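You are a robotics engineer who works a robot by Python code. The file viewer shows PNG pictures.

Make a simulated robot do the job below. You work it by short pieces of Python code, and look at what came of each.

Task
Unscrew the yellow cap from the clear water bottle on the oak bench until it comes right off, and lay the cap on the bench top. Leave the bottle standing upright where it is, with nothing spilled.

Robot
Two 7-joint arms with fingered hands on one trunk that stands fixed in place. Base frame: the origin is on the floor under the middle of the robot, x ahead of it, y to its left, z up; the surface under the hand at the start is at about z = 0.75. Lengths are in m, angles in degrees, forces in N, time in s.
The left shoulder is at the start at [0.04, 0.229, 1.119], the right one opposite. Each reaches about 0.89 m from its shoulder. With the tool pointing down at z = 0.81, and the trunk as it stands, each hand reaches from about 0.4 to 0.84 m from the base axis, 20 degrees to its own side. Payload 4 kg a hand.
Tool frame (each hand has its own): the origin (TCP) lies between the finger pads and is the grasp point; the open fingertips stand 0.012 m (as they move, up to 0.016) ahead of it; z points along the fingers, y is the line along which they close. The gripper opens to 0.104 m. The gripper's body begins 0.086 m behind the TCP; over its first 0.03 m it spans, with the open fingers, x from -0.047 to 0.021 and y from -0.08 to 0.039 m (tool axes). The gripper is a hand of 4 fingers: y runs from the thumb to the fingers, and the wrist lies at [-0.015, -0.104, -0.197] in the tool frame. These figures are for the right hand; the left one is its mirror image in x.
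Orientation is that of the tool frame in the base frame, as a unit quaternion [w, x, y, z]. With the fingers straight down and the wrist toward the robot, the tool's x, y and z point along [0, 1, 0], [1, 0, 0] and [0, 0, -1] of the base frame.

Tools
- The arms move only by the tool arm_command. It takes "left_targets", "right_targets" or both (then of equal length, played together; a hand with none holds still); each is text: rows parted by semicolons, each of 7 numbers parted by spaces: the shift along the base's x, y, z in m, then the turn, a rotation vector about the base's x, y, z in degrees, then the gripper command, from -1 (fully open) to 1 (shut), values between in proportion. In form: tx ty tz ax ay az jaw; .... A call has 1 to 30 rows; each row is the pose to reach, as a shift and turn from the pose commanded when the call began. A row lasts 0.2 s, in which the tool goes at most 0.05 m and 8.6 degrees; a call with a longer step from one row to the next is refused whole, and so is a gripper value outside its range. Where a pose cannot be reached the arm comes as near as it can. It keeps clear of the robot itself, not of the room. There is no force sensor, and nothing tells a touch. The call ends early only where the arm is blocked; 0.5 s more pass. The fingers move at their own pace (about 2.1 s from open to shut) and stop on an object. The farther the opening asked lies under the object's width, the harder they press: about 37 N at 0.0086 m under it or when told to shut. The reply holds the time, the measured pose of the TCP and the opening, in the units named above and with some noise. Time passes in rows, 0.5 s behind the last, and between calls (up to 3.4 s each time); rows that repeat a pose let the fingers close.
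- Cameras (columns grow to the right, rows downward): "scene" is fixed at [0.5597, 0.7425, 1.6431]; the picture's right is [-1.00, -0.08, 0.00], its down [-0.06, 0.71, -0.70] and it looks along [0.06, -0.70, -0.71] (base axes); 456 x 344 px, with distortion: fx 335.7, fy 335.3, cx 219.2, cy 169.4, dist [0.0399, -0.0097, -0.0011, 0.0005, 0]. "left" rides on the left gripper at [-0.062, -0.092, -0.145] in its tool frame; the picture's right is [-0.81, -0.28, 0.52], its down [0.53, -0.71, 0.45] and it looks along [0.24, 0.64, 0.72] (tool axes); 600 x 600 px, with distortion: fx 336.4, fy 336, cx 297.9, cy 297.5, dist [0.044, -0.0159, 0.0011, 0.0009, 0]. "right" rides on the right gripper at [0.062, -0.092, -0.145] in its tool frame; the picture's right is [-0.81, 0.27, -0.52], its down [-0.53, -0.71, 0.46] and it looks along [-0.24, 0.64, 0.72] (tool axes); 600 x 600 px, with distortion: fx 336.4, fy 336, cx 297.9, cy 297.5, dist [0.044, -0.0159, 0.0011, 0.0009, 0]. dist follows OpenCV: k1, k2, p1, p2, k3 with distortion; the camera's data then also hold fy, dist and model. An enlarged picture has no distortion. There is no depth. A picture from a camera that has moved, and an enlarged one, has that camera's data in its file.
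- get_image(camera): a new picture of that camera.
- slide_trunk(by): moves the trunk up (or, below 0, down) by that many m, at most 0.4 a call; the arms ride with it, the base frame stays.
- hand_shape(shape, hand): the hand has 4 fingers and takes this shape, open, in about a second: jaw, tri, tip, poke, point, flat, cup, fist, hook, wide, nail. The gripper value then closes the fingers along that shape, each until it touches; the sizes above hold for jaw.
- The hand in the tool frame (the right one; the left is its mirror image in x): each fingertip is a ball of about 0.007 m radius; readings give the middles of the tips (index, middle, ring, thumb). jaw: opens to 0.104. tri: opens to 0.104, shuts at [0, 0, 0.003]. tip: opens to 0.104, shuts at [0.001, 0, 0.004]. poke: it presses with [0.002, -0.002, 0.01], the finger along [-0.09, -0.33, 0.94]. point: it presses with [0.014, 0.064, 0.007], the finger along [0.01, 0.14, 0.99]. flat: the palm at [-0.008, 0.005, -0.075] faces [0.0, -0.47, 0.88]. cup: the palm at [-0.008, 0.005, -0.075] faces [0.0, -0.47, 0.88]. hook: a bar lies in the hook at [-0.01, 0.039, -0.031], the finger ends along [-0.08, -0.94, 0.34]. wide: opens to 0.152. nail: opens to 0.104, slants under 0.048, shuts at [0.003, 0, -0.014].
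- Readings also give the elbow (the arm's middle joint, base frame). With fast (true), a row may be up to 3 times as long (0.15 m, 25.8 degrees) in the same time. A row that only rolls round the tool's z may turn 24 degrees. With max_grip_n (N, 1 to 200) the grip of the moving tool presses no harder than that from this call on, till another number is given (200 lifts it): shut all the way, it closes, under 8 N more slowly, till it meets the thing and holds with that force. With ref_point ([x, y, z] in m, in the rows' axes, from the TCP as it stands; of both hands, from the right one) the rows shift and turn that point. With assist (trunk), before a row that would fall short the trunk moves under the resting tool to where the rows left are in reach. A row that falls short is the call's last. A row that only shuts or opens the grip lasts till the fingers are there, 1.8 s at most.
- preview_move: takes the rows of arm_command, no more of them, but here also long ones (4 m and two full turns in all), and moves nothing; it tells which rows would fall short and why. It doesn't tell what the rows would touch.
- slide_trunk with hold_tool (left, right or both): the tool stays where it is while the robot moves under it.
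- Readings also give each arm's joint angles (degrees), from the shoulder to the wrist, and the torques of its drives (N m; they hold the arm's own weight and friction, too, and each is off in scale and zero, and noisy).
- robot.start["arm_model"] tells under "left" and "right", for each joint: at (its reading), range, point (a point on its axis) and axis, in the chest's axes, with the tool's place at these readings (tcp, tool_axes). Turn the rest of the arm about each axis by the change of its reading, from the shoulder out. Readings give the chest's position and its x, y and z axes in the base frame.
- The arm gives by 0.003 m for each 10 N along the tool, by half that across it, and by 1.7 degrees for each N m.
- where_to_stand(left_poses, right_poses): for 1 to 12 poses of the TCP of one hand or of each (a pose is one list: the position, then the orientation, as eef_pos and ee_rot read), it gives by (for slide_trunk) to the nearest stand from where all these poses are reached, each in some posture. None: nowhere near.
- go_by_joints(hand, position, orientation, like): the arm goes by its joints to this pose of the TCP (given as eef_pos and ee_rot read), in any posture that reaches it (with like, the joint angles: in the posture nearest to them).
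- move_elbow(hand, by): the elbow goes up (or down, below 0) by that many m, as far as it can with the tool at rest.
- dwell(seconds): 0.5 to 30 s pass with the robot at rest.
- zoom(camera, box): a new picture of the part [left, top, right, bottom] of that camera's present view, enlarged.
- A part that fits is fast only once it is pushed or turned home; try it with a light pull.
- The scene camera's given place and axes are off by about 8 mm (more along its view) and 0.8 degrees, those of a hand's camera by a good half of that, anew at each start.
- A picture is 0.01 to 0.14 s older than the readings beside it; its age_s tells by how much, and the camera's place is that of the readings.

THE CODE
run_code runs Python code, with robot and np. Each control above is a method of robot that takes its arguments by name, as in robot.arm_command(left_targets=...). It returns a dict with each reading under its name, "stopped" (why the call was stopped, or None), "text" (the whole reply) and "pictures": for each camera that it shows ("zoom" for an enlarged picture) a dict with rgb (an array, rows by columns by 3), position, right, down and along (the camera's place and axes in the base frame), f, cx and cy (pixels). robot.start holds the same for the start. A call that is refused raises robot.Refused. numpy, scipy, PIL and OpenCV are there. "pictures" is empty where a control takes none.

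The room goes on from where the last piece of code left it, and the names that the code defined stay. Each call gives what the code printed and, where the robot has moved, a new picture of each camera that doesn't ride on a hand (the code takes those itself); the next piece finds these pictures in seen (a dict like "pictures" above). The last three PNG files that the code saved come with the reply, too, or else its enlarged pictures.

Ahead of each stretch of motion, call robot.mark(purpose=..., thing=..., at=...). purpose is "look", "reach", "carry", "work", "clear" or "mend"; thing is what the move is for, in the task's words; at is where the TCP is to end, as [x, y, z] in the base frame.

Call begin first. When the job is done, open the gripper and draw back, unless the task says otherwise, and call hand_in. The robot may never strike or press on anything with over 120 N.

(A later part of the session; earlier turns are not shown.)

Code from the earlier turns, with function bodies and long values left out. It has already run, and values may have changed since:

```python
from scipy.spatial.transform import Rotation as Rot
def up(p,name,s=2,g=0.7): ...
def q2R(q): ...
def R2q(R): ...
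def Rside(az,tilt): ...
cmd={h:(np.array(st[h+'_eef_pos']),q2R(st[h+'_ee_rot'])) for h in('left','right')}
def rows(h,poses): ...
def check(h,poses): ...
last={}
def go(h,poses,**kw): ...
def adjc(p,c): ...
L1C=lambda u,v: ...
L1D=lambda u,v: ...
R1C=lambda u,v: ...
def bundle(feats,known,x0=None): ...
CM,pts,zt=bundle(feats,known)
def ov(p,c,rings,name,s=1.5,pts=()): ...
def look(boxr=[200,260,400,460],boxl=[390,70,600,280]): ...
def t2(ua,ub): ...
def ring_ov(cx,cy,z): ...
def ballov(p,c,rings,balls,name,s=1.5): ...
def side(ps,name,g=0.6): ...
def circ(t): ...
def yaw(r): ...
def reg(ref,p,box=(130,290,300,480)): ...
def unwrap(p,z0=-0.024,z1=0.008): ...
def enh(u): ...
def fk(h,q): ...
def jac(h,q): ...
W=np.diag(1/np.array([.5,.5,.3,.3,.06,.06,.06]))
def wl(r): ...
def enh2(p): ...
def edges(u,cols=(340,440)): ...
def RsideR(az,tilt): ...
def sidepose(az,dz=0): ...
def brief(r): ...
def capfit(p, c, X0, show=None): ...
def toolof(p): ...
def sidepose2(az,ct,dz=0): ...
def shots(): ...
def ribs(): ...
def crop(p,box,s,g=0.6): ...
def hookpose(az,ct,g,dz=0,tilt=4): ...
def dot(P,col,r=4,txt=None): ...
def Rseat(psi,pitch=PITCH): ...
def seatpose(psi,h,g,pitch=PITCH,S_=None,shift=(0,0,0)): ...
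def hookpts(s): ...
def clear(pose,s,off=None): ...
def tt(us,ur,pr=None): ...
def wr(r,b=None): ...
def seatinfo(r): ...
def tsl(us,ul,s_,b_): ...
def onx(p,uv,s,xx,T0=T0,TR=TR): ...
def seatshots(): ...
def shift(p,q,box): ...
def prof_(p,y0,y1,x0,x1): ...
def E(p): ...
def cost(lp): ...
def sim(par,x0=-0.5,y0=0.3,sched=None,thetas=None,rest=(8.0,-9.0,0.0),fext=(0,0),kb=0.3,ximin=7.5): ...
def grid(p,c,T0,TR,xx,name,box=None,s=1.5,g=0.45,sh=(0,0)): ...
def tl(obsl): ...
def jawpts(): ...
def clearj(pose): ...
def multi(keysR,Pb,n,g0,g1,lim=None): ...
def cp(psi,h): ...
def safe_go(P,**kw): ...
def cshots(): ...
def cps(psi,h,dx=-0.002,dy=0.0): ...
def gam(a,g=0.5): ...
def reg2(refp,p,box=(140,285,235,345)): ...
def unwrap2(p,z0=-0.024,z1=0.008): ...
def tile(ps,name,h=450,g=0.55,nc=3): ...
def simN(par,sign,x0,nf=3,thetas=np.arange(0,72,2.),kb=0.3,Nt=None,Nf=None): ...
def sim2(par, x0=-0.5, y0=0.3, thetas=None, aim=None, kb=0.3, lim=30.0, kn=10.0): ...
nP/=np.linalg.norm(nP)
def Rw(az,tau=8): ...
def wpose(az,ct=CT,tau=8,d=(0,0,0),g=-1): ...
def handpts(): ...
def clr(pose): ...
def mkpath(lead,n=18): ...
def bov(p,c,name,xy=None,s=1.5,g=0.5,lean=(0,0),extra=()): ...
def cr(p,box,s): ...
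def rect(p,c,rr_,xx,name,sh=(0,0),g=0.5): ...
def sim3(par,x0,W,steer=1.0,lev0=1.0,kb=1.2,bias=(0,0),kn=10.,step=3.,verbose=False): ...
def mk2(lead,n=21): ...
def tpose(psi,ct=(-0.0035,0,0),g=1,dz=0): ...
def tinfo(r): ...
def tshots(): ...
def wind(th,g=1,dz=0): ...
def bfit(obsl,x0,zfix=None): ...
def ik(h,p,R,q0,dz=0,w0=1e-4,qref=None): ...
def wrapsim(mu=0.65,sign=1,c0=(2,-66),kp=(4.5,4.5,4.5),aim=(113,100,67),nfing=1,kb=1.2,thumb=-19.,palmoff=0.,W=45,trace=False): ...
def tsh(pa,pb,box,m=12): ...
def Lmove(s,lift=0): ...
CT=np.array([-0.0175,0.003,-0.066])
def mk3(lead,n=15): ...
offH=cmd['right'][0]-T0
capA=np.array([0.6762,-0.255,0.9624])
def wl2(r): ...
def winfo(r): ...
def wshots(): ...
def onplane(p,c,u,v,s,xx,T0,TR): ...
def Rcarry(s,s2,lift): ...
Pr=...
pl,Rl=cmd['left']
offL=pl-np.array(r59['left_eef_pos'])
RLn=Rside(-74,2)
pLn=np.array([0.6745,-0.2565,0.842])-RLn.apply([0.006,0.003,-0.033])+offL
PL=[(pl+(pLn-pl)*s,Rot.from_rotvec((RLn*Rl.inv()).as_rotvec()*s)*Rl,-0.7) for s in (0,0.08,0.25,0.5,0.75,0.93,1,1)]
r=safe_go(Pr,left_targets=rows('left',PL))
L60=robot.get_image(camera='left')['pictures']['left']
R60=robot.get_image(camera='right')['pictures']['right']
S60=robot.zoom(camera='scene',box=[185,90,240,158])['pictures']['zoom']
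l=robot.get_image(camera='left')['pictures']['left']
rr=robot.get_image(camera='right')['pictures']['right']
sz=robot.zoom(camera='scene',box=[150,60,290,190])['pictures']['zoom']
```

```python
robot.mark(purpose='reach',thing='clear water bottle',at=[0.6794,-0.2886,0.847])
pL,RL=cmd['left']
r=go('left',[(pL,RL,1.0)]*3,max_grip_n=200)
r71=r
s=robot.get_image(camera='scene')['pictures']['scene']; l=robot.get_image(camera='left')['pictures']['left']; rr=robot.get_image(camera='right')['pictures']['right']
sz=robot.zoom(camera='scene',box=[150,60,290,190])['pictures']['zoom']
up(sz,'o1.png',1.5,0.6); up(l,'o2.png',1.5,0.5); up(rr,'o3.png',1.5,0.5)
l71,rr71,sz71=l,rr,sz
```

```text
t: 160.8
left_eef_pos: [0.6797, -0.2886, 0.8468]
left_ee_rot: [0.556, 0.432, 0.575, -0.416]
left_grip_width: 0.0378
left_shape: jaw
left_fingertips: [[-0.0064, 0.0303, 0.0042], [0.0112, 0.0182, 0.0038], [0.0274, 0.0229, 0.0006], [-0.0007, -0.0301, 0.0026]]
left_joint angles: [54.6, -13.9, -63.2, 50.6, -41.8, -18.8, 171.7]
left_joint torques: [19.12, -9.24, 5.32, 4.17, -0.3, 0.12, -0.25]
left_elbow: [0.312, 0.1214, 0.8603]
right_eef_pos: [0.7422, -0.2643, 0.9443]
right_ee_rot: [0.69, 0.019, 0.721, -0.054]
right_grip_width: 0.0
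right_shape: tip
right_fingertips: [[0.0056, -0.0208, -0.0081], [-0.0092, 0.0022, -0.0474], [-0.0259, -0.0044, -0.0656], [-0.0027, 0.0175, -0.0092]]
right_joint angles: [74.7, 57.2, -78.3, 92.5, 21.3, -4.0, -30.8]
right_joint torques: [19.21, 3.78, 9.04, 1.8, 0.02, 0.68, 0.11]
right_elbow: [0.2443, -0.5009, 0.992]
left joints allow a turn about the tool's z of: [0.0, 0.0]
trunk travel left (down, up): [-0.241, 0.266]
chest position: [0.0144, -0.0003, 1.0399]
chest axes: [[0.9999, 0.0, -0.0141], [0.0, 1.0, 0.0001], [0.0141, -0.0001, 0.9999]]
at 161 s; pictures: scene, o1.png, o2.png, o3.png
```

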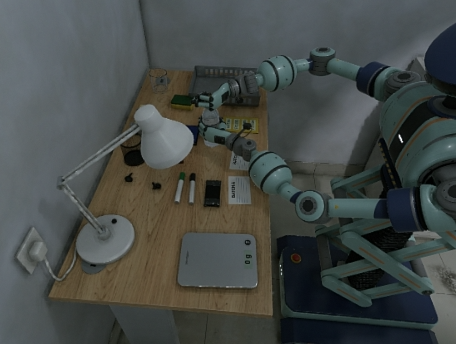

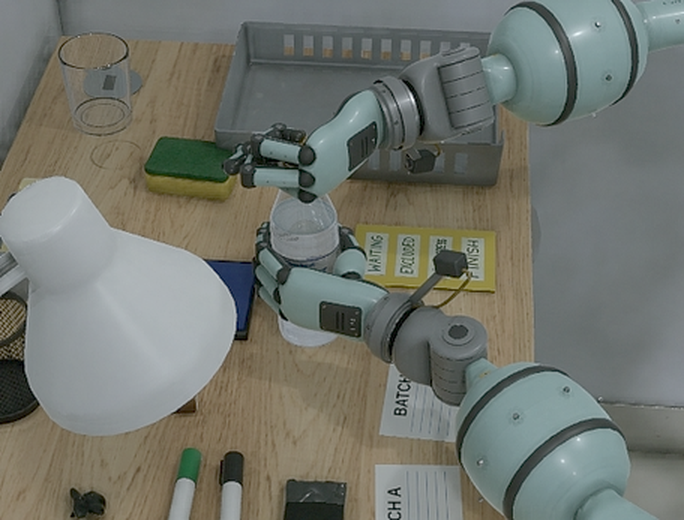

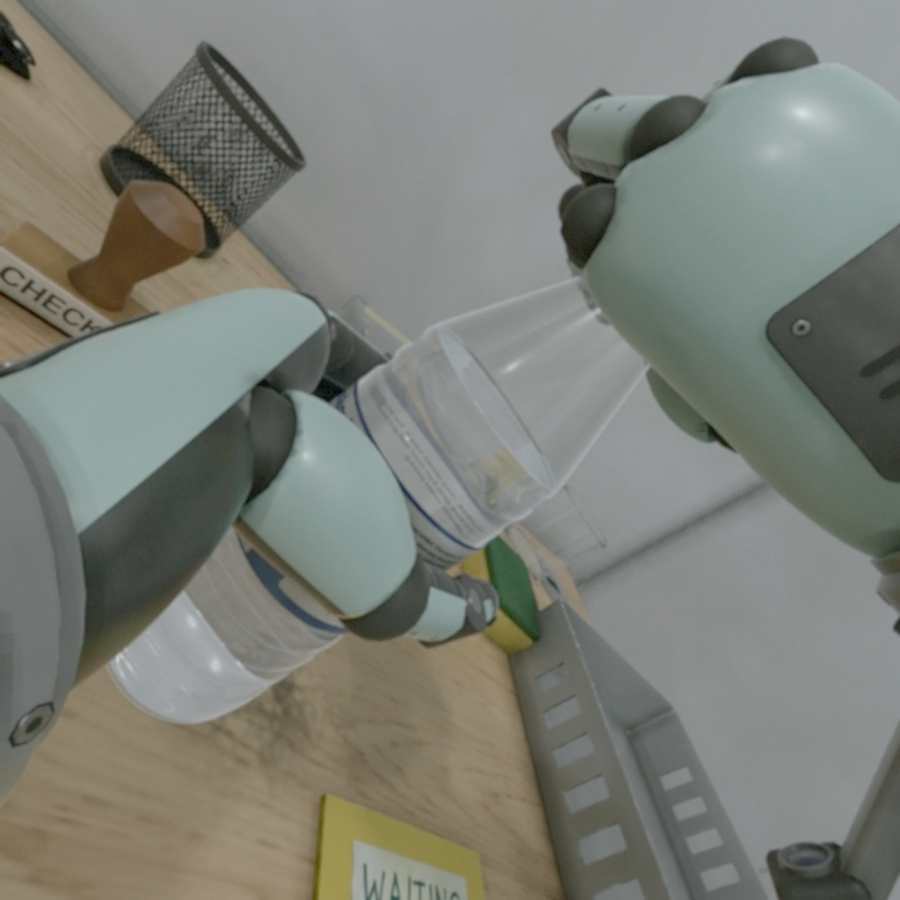

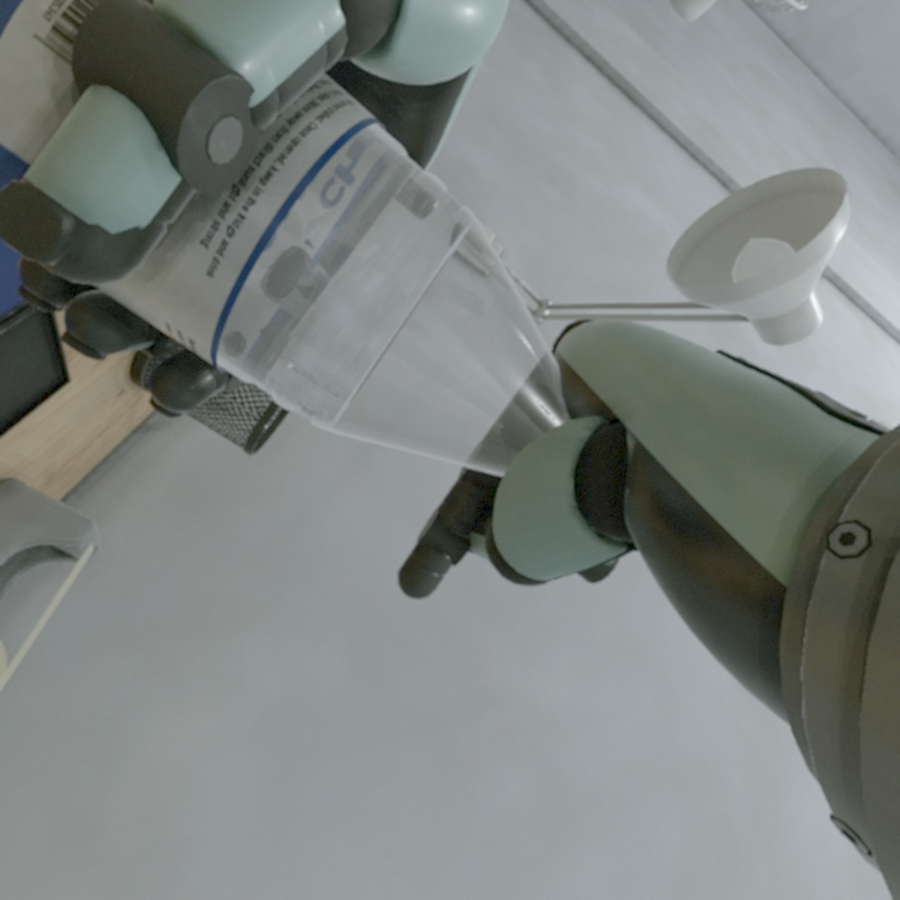

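```python
T0=np.array(r71['right_eef_pos']); TR=q2R(r71['right_ee_rot'])
print('cap centre from grip',T0+TR.apply([-0.014,0.0005,-0.068]), 'tool axes',np.round(TR.as_matrix(),3))
capA=np.array([0.675,-0.2565,0.9605])
for tau in (0,2,4,6):
    p,R,g=wpose(-6,(-0.001,0.002,-0.067),tau if tau else 1e-6)
    print(tau,np.round(p-offH,4),np.round(R2q(R),3),np.round(np.degrees((R*cmd['right'][1].inv()).as_rotvec()),1), np.round(R.inv().apply([0,0,1]),3))
print(nP)
bov(rr71,'right','o1.png'); bov(l71,'left','o2.png')
```

```text
cap centre from grip [ 0.6753277  -0.25605953  0.96104637] tool axes [[-0.046  0.102  0.994]
 [-0.047  0.993 -0.104]
 [-0.998 -0.052 -0.041]]
0 [ 0.7414 -0.2655  0.9595] [ 0.706  0.037  0.706 -0.037] [ 2.7 -3.6  0.2] [-1.  0. -0.]
2 [ 0.7414 -0.2655  0.9574] [ 0.695  0.043  0.717 -0.031] [ 3.9 -1.9  0.1] [-0.999  0.016 -0.031]
4 [ 0.7412 -0.2654  0.9553] [ 0.685  0.05   0.727 -0.024] [ 5.  -0.3  0.1] [-0.998  0.033 -0.062]
6 [ 0.7411 -0.2652  0.9532] [ 0.673  0.056  0.737 -0.018] [ 6.1  1.4 -0. ] [-0.995  0.049 -0.092]
[ 0.         -0.47110841  0.88207532]
Traceback (most recent call last):
  File "code121", line 8, in <module>
    bov(rr71,'right','o1.png'); bov(l71,'left','o2.png')
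    ~~~^^^^^^^^^^^^^^^^^^^^^^^
  File "code82", line 2, in bov
    xy=capA[:2] if xy is None else np.array(xy); q=adjc(p,CM[c])
                                                          ~~^^^
KeyError: 'right'
at 161 s; pictures: none, as the robot has not moved
```

```python
print(CM.keys())
ks=list(CM.keys())
bov(rr71,'R' if 'R' in ks else ks[-1],'o1.png'); bov(l71,'L' if 'L' in ks else ks[1],'o2.png')
```

```text
dict_keys(['s', 'l', 'r'])
at 161 s; pictures: o1.png, o2.png
```

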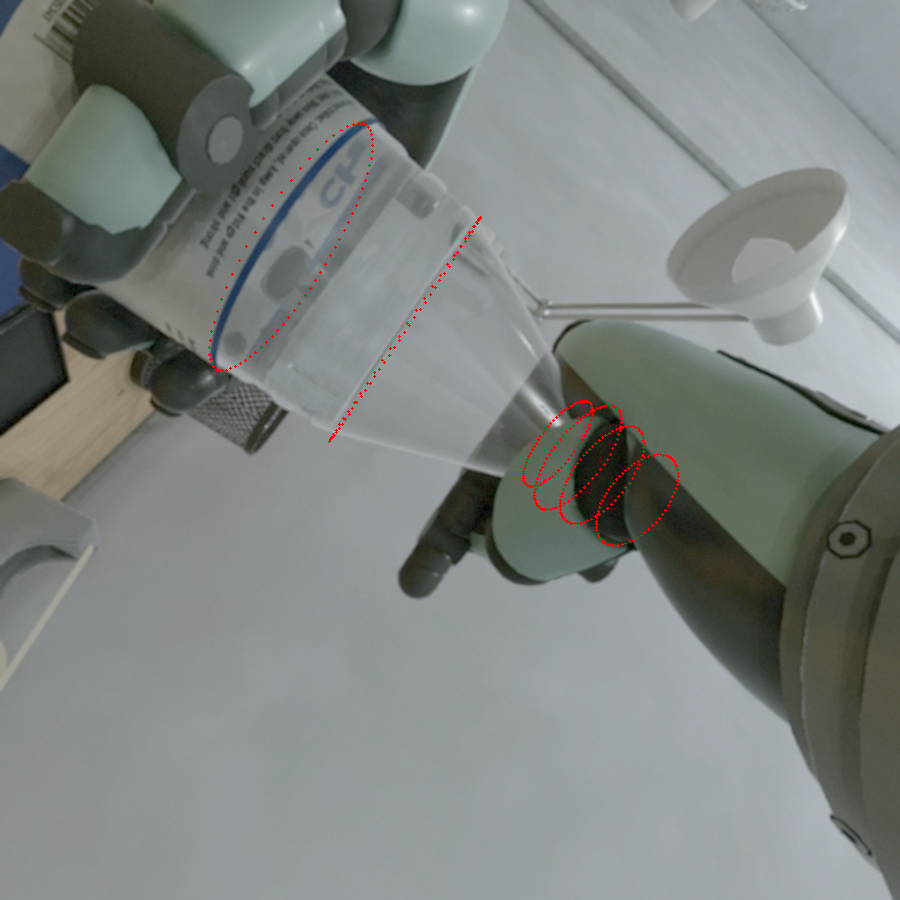

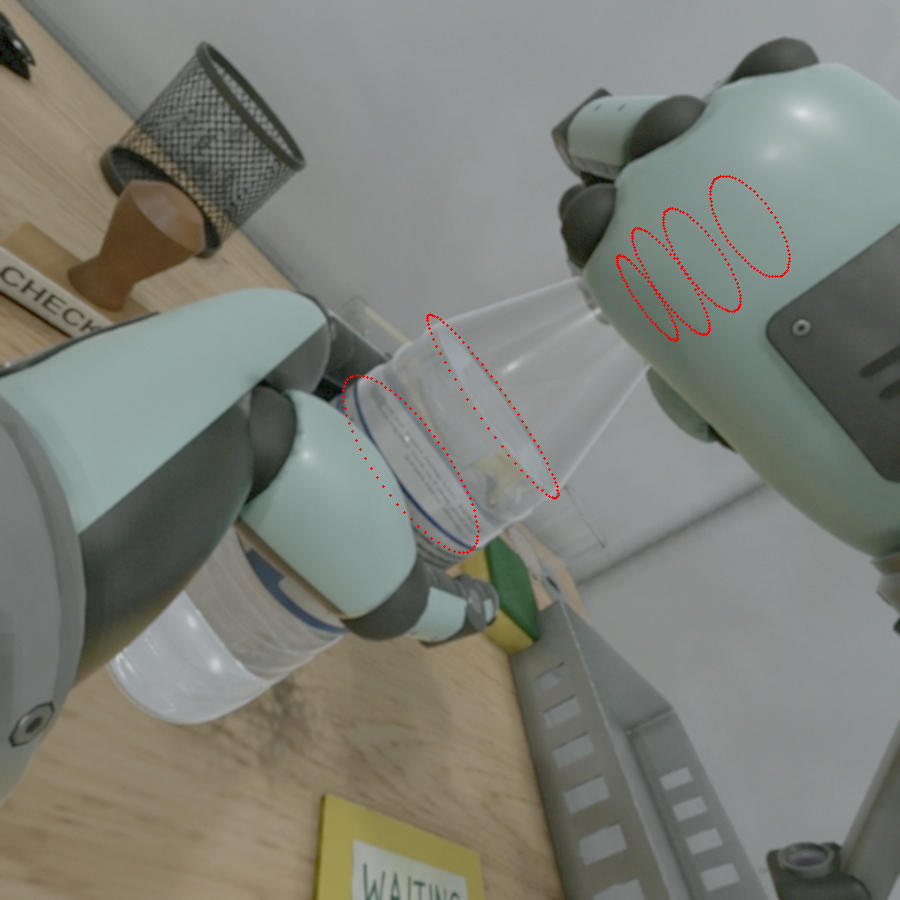

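```python
CT2=np.array([-0.001,0.002,-0.067])
p1,R1,_=wpose(-6,CT2,4)
p0,R0=cmd['right']
P=[(p0,R0,-1.0)]
rvv=(R1*R0.inv()).as_rotvec()
c0=p0+R0.apply(CT2); c1=p1+R1.apply(CT2)
for s_ in (0.3,0.7,1.0):
    R=Rot.from_rotvec(rvv*s_)*R0; P.append((c0+(c1-c0)*s_-R.apply(CT2),R,-1.0))
print(check('right',P),[clr(q) for q in P])
robot.mark(purpose='reach',thing='yellow cap',at=[float(v) for v in np.round(p1-offH,4)])
r=safe_go(P); r72=r
l=robot.get_image(camera='left')['pictures']['left']; rr=robot.get_image(camera='right')['pictures']['right']
sz=robot.zoom(camera='scene',box=[180,78,240,125])['pictures']['zoom']
l72,rr72,sz72=l,rr,sz
bov(rr,'r','o1.png'); bov(l,'l','o2.png'); up(sz,'o3.png',2,0.55)
```

```text
(np.float64(0.005), np.float64(2.0)) [(-0.0016, [-0.004, 0.014, -0.093], 0.029), (-0.0016, [0.006, 0.014, -0.093], 0.029), (-0.0014, [-0.004, 0.014, -0.093], 0.03), (-0.0013, [-0.004, 0.014, -0.093], 0.031)]
t: 166.9
left_eef_pos: [0.6775, -0.2904, 0.8482]
left_ee_rot: [0.555, 0.438, 0.572, -0.416]
left_grip_width: 0.0299
left_shape: jaw
left_fingertips: [[-0.0059, 0.0214, 0.0011], [0.0107, 0.0112, 0.0026], [0.0275, 0.0174, -0.0018], [0.0003, -0.0169, 0.0003]]
left_joint angles: [55.0, -13.7, -63.8, 50.9, -41.1, -18.7, 171.2]
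left_joint torques: [17.23, -7.08, 5.34, 2.19, 0.12, -0.5, -0.1]
left_elbow: [0.3175, 0.1215, 0.863]
right_eef_pos: [0.742, -0.2669, 0.9565]
right_ee_rot: [0.691, 0.05, 0.72, -0.022]
right_grip_width: 0.097
right_shape: tip
right_fingertips: [[0.0005, 0.0581, 0.0019], [-0.0089, -0.0042, -0.0469], [-0.0254, -0.0074, -0.055], [-0.0001, -0.0586, 0.0023]]
right_joint angles: [70.6, 57.0, -72.2, 92.8, 21.7, -3.5, -29.4]
right_joint torques: [21.2, 4.93, 12.42, 2.06, -0.18, 1.04, -0.02]
right_elbow: [0.2424, -0.5009, 0.9777]
right joints allow a turn about the tool's z of: [80.0, -50.0]
trunk travel left (down, up): [-0.241, 0.266]
chest position: [0.0145, -0.0004, 1.0399]
chest axes: [[0.9999, 0.0, -0.0142], [0.0, 1.0, 0.0002], [0.0142, -0.0002, 0.9999]]
at 168 s; pictures: scene, o1.png, o2.png, o3.png
```

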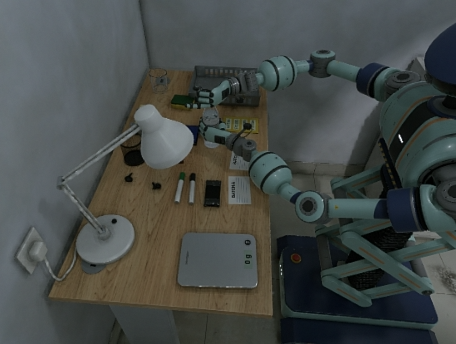

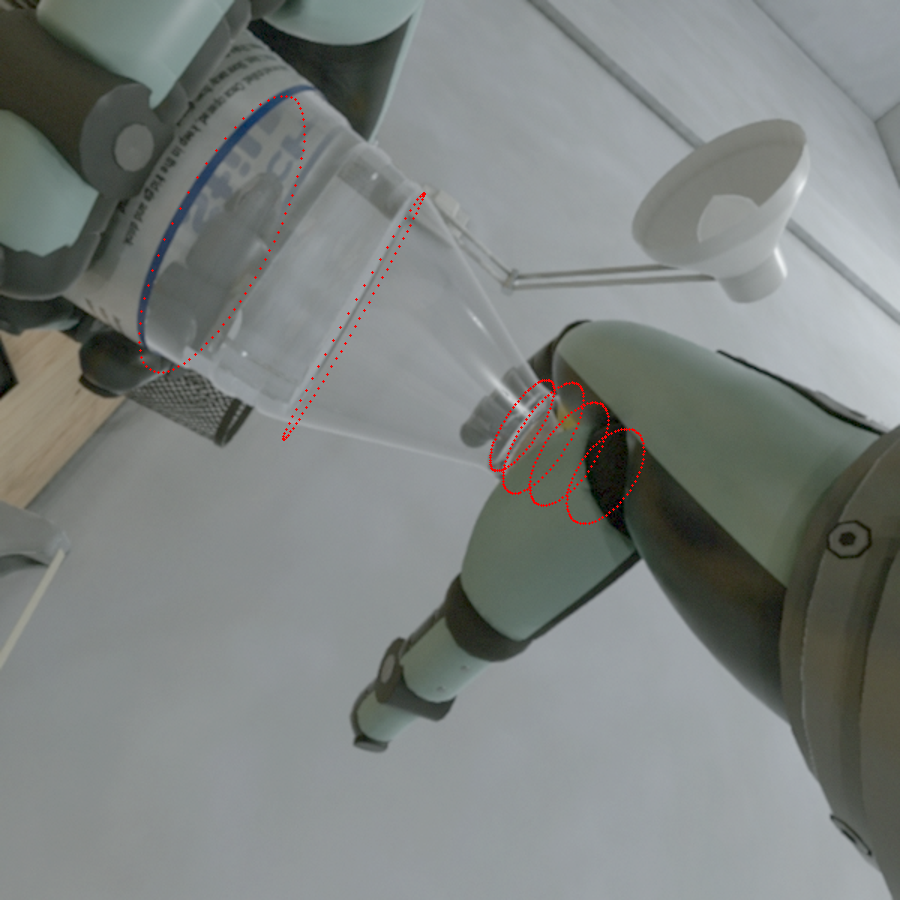

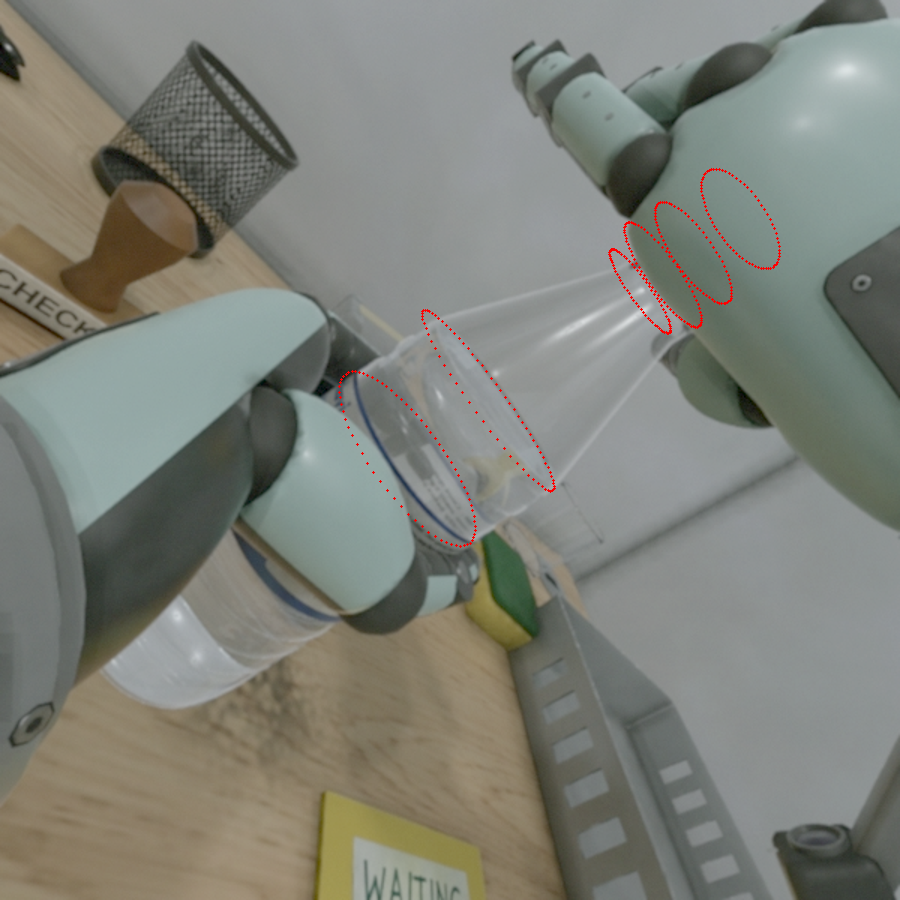

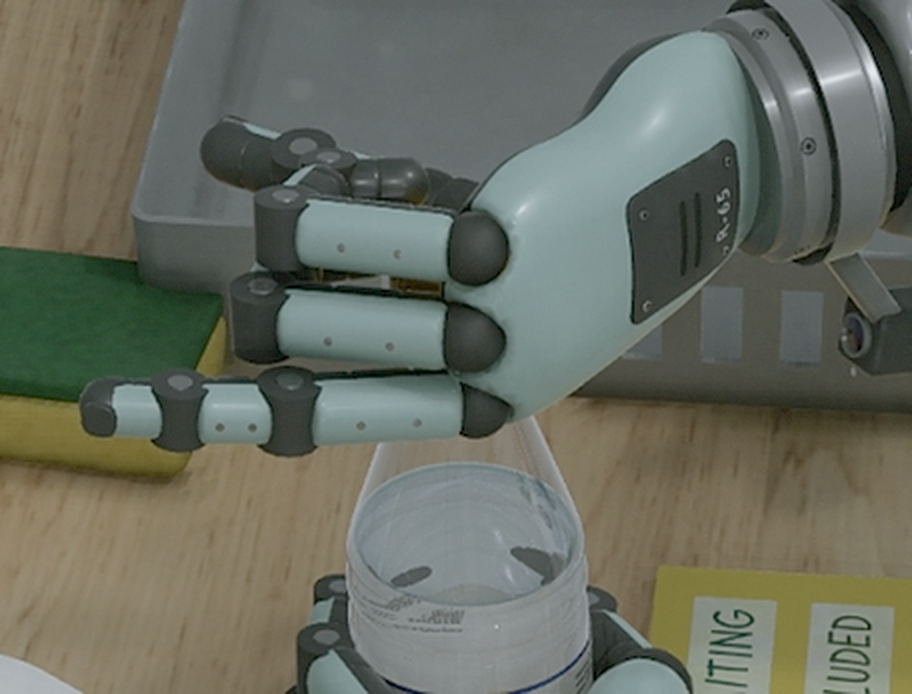

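```python
a=robot.zoom(camera='right',box=[290,220,430,360])['pictures']['zoom']; b=robot.zoom(camera='left',box=[370,130,510,270])['pictures']['zoom']
up(a,'o1.png',1.5,0.5); up(b,'o2.png',1.5,0.5); bov(a,'r','o3.png')
T0=np.array(r72['right_eef_pos']); TR=q2R(r72['right_ee_rot']); print('cap in tool',TR.inv().apply(capA-T0))
a72,b72=a,b
```

```text
cap in tool [-0.00095094  0.00361885 -0.0678171 ]
at 171 s; pictures: o1.png, o2.png, o3.png
```

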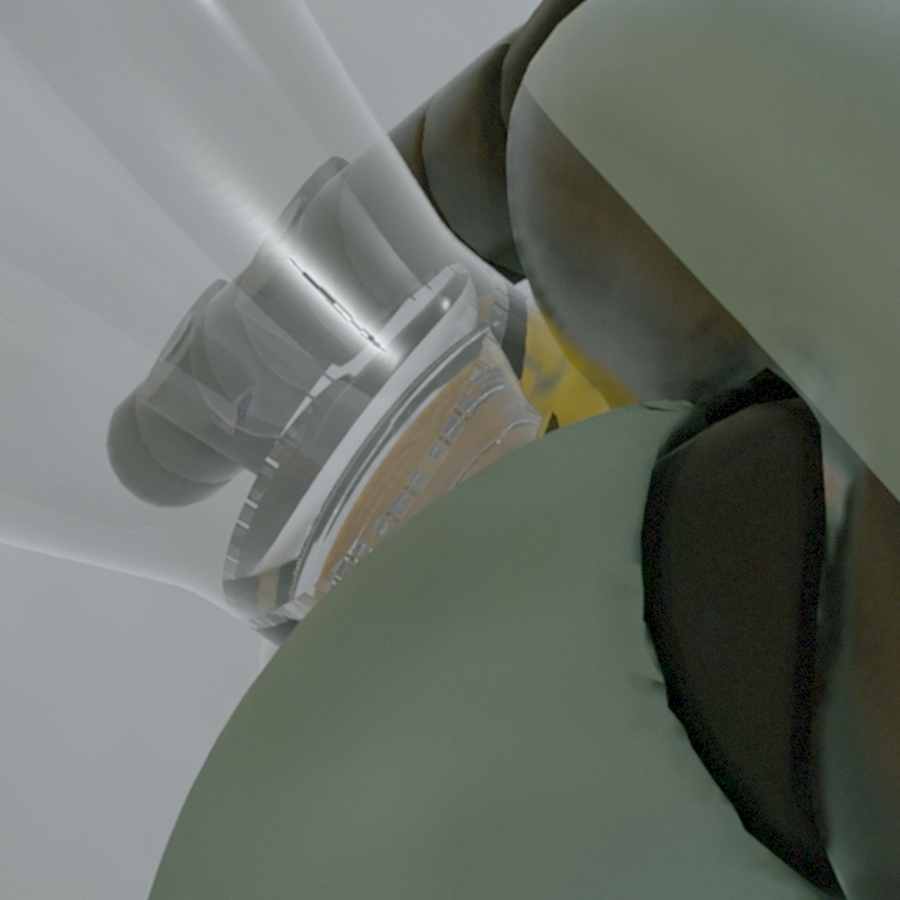

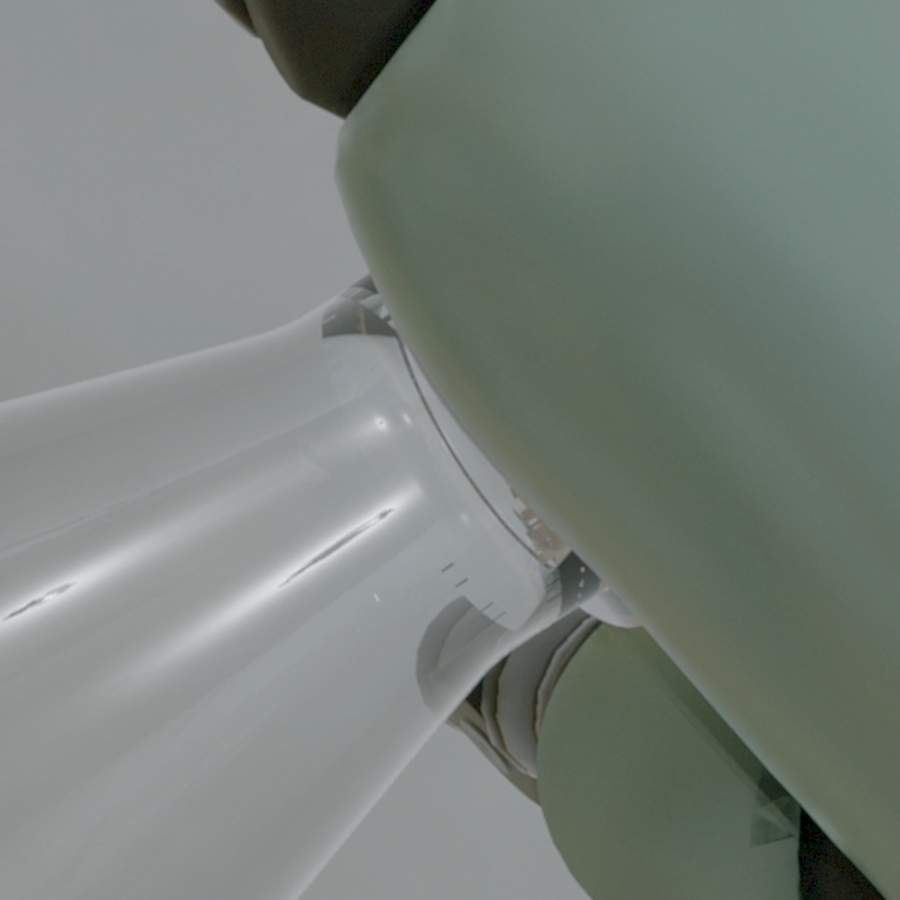

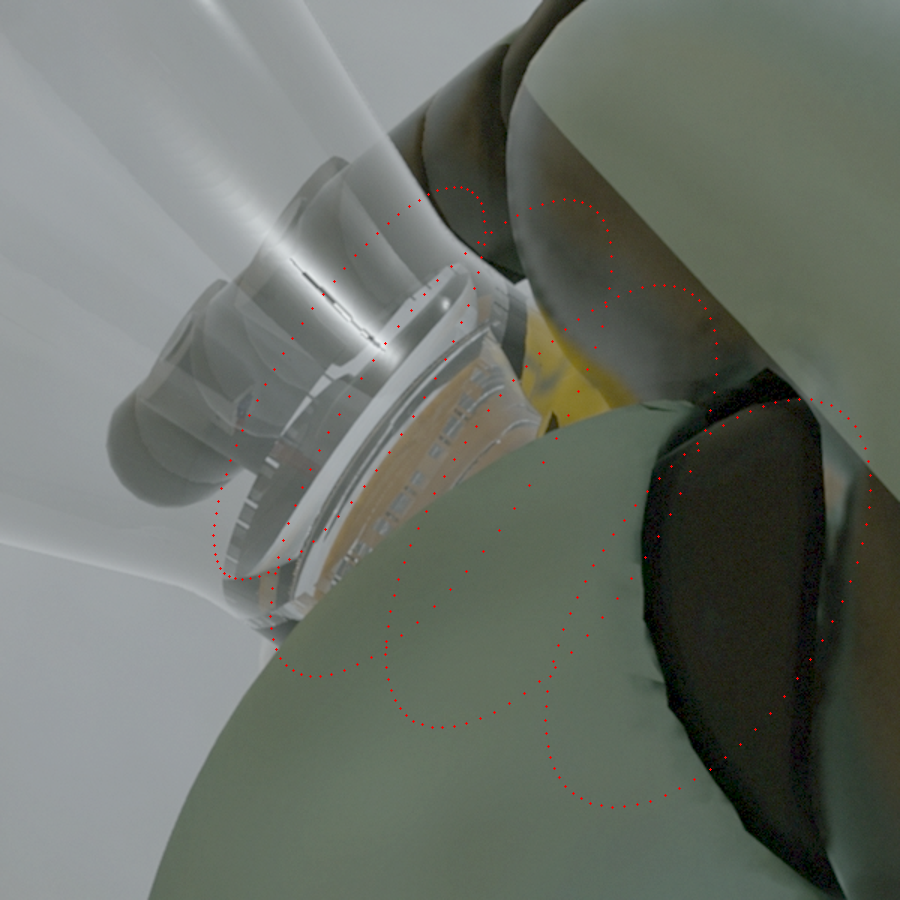

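```python
p0,R0=cmd['right']
r=safe_go([(p0,R0,1.0)]*4,max_grip_n=200); r73=r
l=robot.get_image(camera='left')['pictures']['left']; rr=robot.get_image(camera='right')['pictures']['right']
sz=robot.zoom(camera='scene',box=[180,78,240,125])['pictures']['zoom']
l73,rr73,sz73=l,rr,sz
bov(rr,'r','o1.png'); bov(l,'l','o2.png'); up(sz,'o3.png',2,0.55)
```

```text
t: 177.8
left_eef_pos: [0.6785, -0.2882, 0.848]
left_ee_rot: [0.558, 0.436, 0.57, -0.417]
left_grip_width: 0.0303
left_shape: jaw
left_fingertips: [[-0.0057, 0.0205, 0.0019], [0.0108, 0.0102, 0.0023], [0.0285, 0.0166, -0.0026], [0.001, -0.0177, 0.0006]]
left_joint angles: [54.4, -13.6, -62.9, 51.0, -42.7, -18.1, 172.0]
left_joint torques: [20.79, -8.25, 6.26, 4.3, -0.05, -0.47, -0.11]
left_elbow: [0.3126, 0.1217, 0.8605]
right_eef_pos: [0.7418, -0.2664, 0.9568]
right_ee_rot: [0.688, 0.049, 0.724, -0.02]
right_grip_width: 0.0133
right_shape: tip
right_fingertips: [[0.0074, -0.0234, -0.011], [-0.0089, -0.0042, -0.0469], [-0.0259, -0.0042, -0.0659], [-0.0017, 0.0013, -0.0053]]
right_joint angles: [72.1, 57.2, -74.0, 92.7, 22.5, -3.1, -28.9]
right_joint torques: [17.94, 3.32, 9.77, 2.24, -0.13, 0.73, 0.06]
right_elbow: [0.2417, -0.5025, 0.982]
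right joints allow a turn about the tool's z of: [80.0, -50.0]
trunk travel left (down, up): [-0.241, 0.266]
chest position: [0.0145, -0.0004, 1.0399]
chest axes: [[0.9999, 0.0, -0.0142], [0.0, 1.0, 0.0002], [0.0142, -0.0002, 0.9999]]
at 178 s; pictures: scene, o1.png, o2.png, o3.png
```

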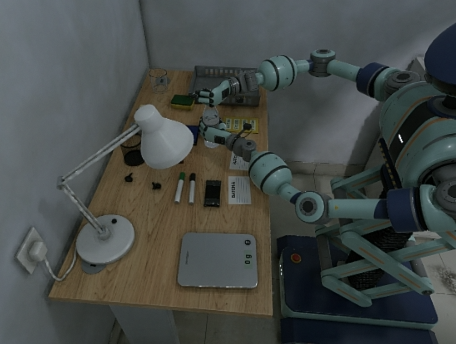

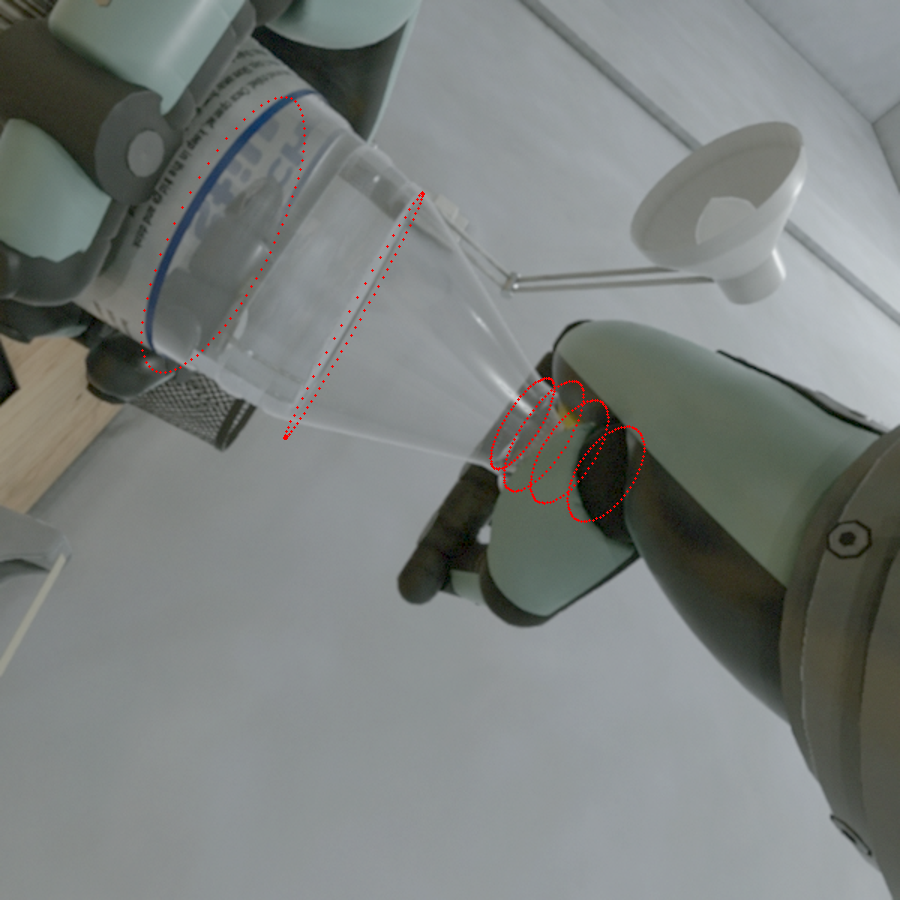

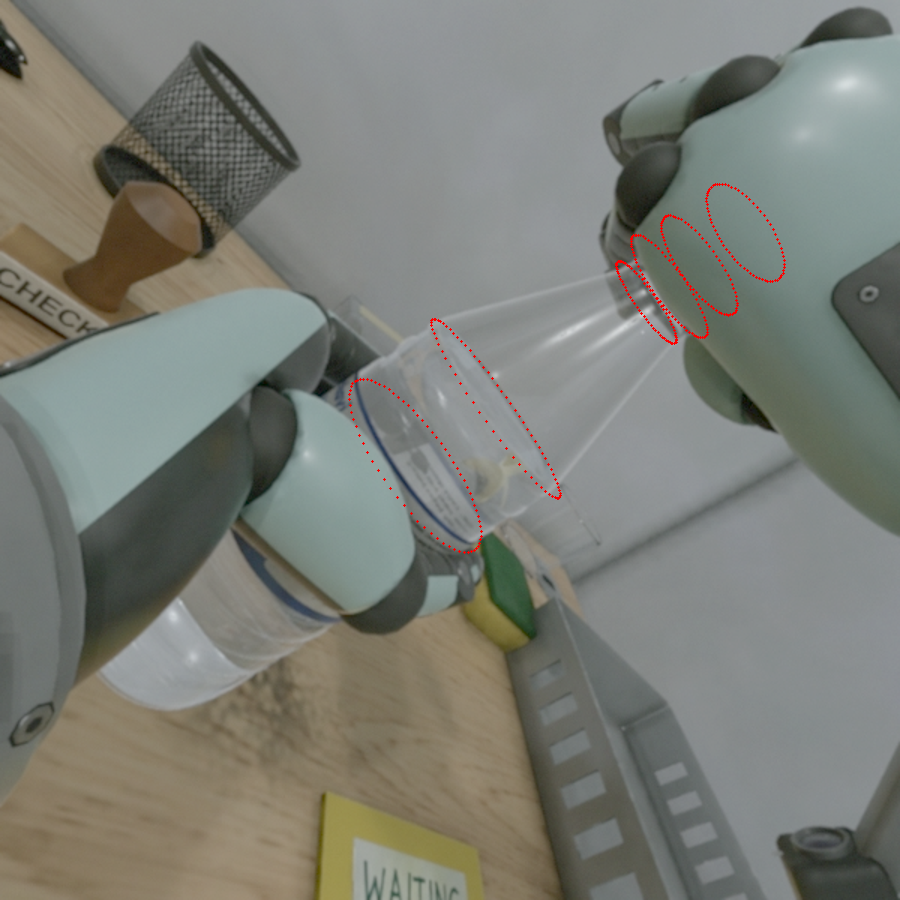

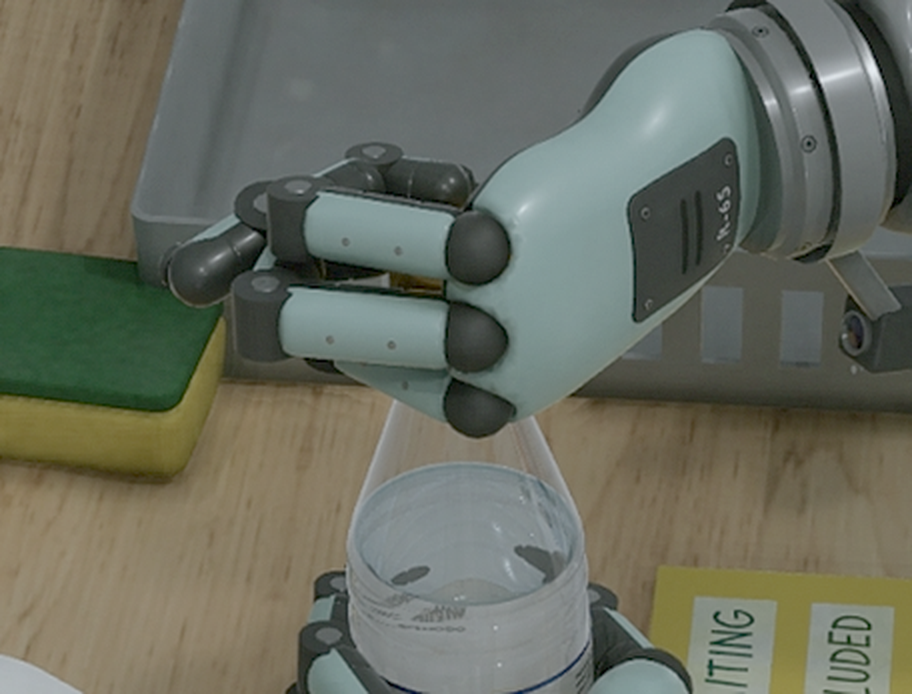

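```python
axp=np.array([0.675,-0.2575,0.9605])+offH
def twist(degs,g=1.0,dz=0.0):
    p0,R0=cmd['right']; P=[]
    for i,d_ in enumerate(degs):
        Z=Rot.from_euler('z',d_,degrees=True); P.append((axp+Z.apply(p0-axp)+[0,0,dz*d_/degs[-1]],Z*R0,g))
    return P
base73=np.array(r73['left_joint torques']); 
def wl3(r,b=base73):
    J=jac('left',r['left_joint angles']); return np.round(np.linalg.lstsq(W@J.T,W@(np.array(r['left_joint torques'])-b),rcond=None)[0],2)
P=twist([4,9,14,19,24]); print(check('right',P))
robot.mark(purpose='work',thing='yellow cap',at=[float(v) for v in np.round(twist([48])[-1][0]-offH,4)])
r=safe_go(P); r74=r
print('left wrench',wl3(r),'left rot',np.round(np.degrees((q2R(r['left_ee_rot'])*q2R(r73['left_ee_rot']).inv()).as_rotvec()),2),'right rot err',np.round(np.degrees((q2R(r['right_ee_rot'])*cmd['right'][1].inv()).as_rotvec()),2))
l=robot.get_image(camera='left')['pictures']['left']; rr=robot.get_image(camera='right')['pictures']['right']
sz=robot.zoom(camera='scene',box=[180,78,240,125])['pictures']['zoom']
l74,rr74,sz74=l,rr,sz
bov(rr,'r','o1.png'); bov(l,'l','o2.png'); up(sz,'o3.png',2,0.55)
```

```text
(np.float64(0.0058), np.float64(5.0))
t: 179.9
left_eef_pos: [0.6781, -0.2878, 0.8491]
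left_ee_rot: [0.559, 0.43, 0.573, -0.417]
left_grip_width: 0.0301
left_shape: jaw
left_fingertips: [[-0.0057, 0.022, 0.002], [0.0108, 0.0102, 0.0023], [0.0285, 0.0166, -0.0026], [-0.0014, -0.0169, 0.0002]]
left_joint angles: [54.4, -13.7, -62.9, 51.3, -41.9, -19.1, 171.5]
left_joint torques: [20.35, -9.44, 5.22, 4.76, -0.19, 0.26, -0.34]
left_elbow: [0.3144, 0.1218, 0.8571]
right_eef_pos: [0.7389, -0.2378, 0.9551]
right_ee_rot: [0.678, -0.1, 0.718, 0.12]
right_grip_width: 0.0129
right_shape: tip
right_fingertips: [[0.0078, -0.0262, -0.0119], [-0.0093, -0.007, -0.0479], [-0.0259, -0.0042, -0.0659], [-0.0036, 0.002, -0.0043]]
right_joint angles: [92.9, 52.9, -103.9, 75.7, 19.7, 34.1, -15.7]
right_joint torques: [19.67, -1.53, 9.36, -0.3, 0.81, 0.92, 0.02]
right_elbow: [0.2713, -0.4855, 1.0419]
right joints allow a turn about the tool's z of: [150.0, -70.0]
trunk travel left (down, up): [-0.241, 0.266]
chest position: [0.015, -0.0001, 1.0378]
chest axes: [[0.9999, 0.0, -0.0142], [0.0, 1.0, 0.0002], [0.0142, -0.0002, 0.9999]]
left wrench [-0.59 -1.46 -0.76  0.14 -0.12 -0.43] left rot [-0.29  0.41  0.59] right rot err [ 0.39 -0.48 -0.1 ]
at 180 s; pictures: scene, o1.png, o2.png, o3.png
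```

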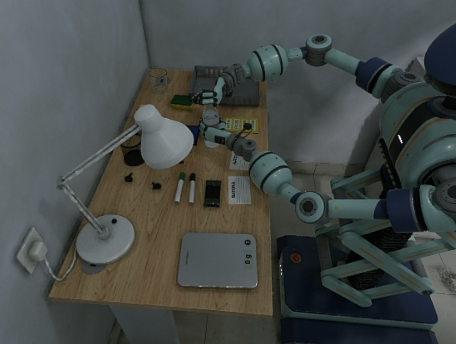

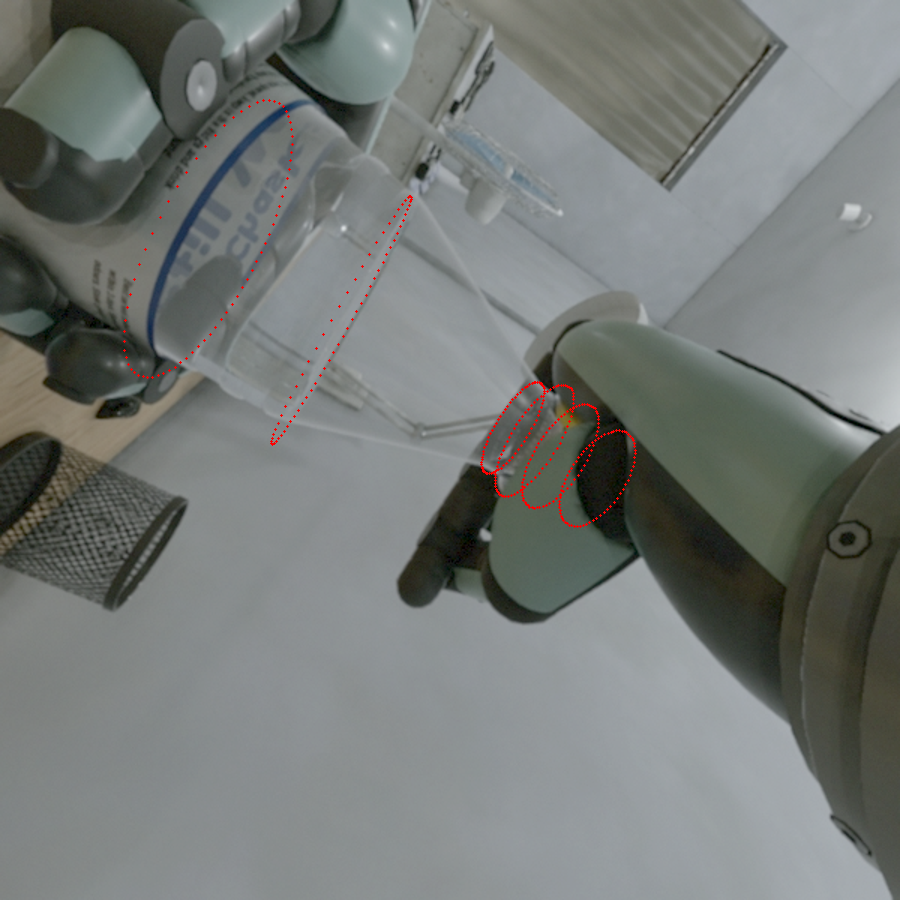

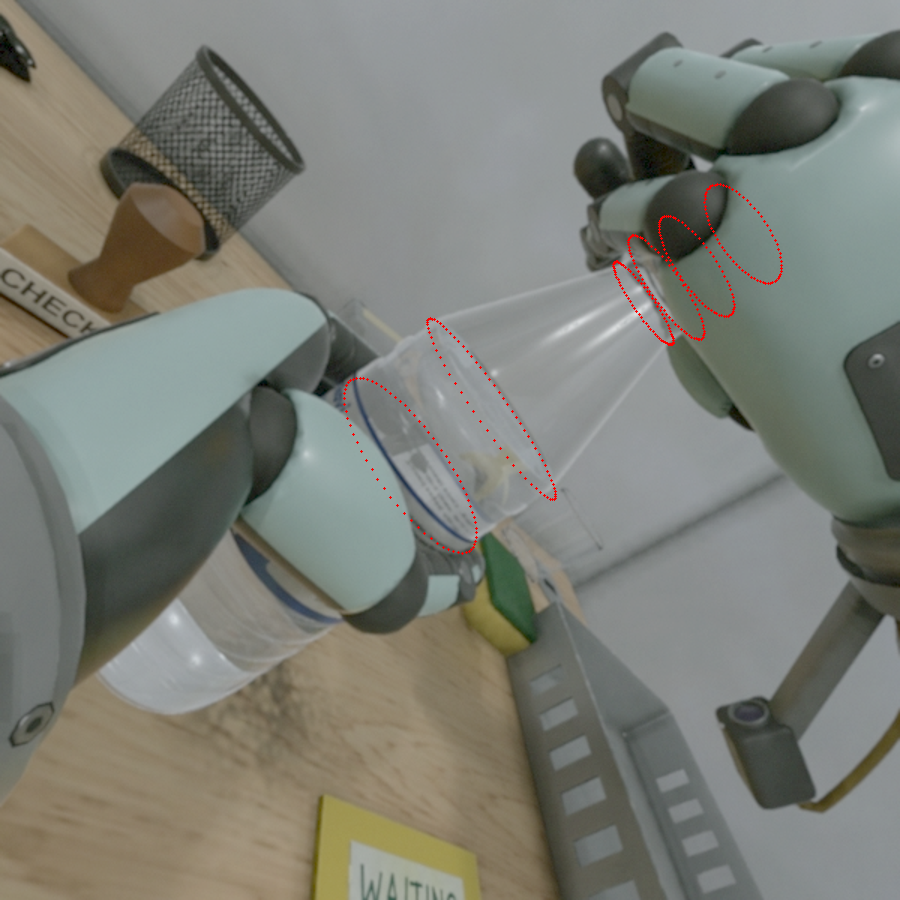

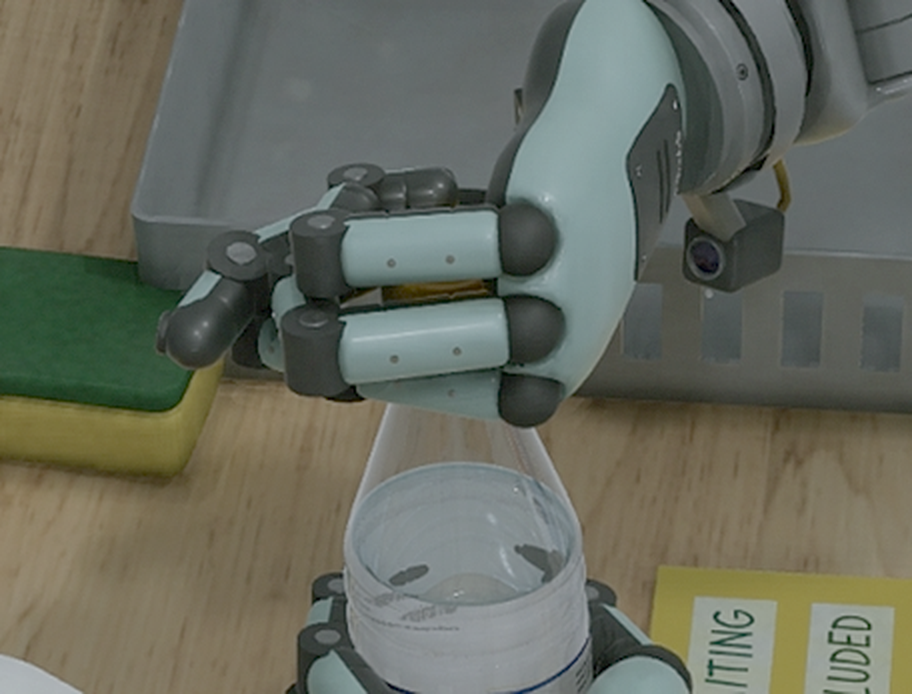

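```python
a74=robot.zoom(camera='right',box=[330,230,430,330])['pictures']['zoom']
P=twist([5,10,15,20,24]); print(check('right',P))
r=safe_go(P); r75=r
print('left wrench',wl3(r),'left rot',np.round(np.degrees((q2R(r['left_ee_rot'])*q2R(r73['left_ee_rot']).inv()).as_rotvec()),2),'right rot err',np.round(np.degrees((q2R(r['right_ee_rot'])*cmd['right'][1].inv()).as_rotvec()),2))
l=robot.get_image(camera='left')['pictures']['left']; rr=robot.get_image(camera='right')['pictures']['right']
sz=robot.zoom(camera='scene',box=[180,78,240,125])['pictures']['zoom']
a75=robot.zoom(camera='right',box=[330,230,430,330])['pictures']['zoom']
l75,rr75,sz75=l,rr,sz
tile([a74,a75],'o1.png',h=600,nc=2); bov(l,'l','o2.png'); up(sz,'o3.png',2,0.55)
```

```text
(np.float64(0.0058), np.float64(5.0))
t: 181.6
left_eef_pos: [0.6781, -0.2875, 0.8478]
left_ee_rot: [0.559, 0.43, 0.575, -0.415]
left_grip_width: 0.0301
left_shape: jaw
left_fingertips: [[-0.006, 0.0204, 0.0011], [0.0101, 0.0113, 0.0018], [0.028, 0.0164, -0.0023], [0.0002, -0.0186, 0.0]]
left_joint angles: [54.5, -13.7, -62.9, 51.6, -40.7, -19.5, 170.4]
left_joint torques: [19.58, -10.49, 4.68, 4.7, -0.22, 0.57, -0.45]
left_elbow: [0.3143, 0.1233, 0.8571]
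right_eef_pos: [0.7256, -0.2128, 0.9558]
right_ee_rot: [0.638, -0.246, 0.682, 0.259]
right_grip_width: 0.0124
right_shape: tip
right_fingertips: [[0.0077, -0.026, -0.0139], [-0.0076, -0.0104, -0.049], [-0.0259, -0.0042, -0.0659], [-0.0029, 0.0016, -0.0055]]
right_joint angles: [92.2, 40.1, -107.6, 48.1, 14.9, 72.5, -8.3]
right_joint torques: [24.03, -1.96, 7.29, -0.71, 1.44, 0.55, 0.0]
right_elbow: [0.3209, -0.4277, 1.0378]
right joints allow a turn about the tool's z of: [170.0, -110.0]
trunk travel left (down, up): [-0.241, 0.266]
chest position: [0.0148, 0.0004, 1.0355]
chest axes: [[0.9999, 0.0, -0.014], [0.0, 1.0, 0.0003], [0.014, -0.0003, 0.9999]]
left wrench [ 0.64 -4.35 -2.3   0.01 -0.33 -0.51] left rot [-0.06  0.44  0.82] right rot err [ 0.66 -0.18 -0.15]
at 182 s; pictures: scene, o1.png, o2.png, o3.png
```

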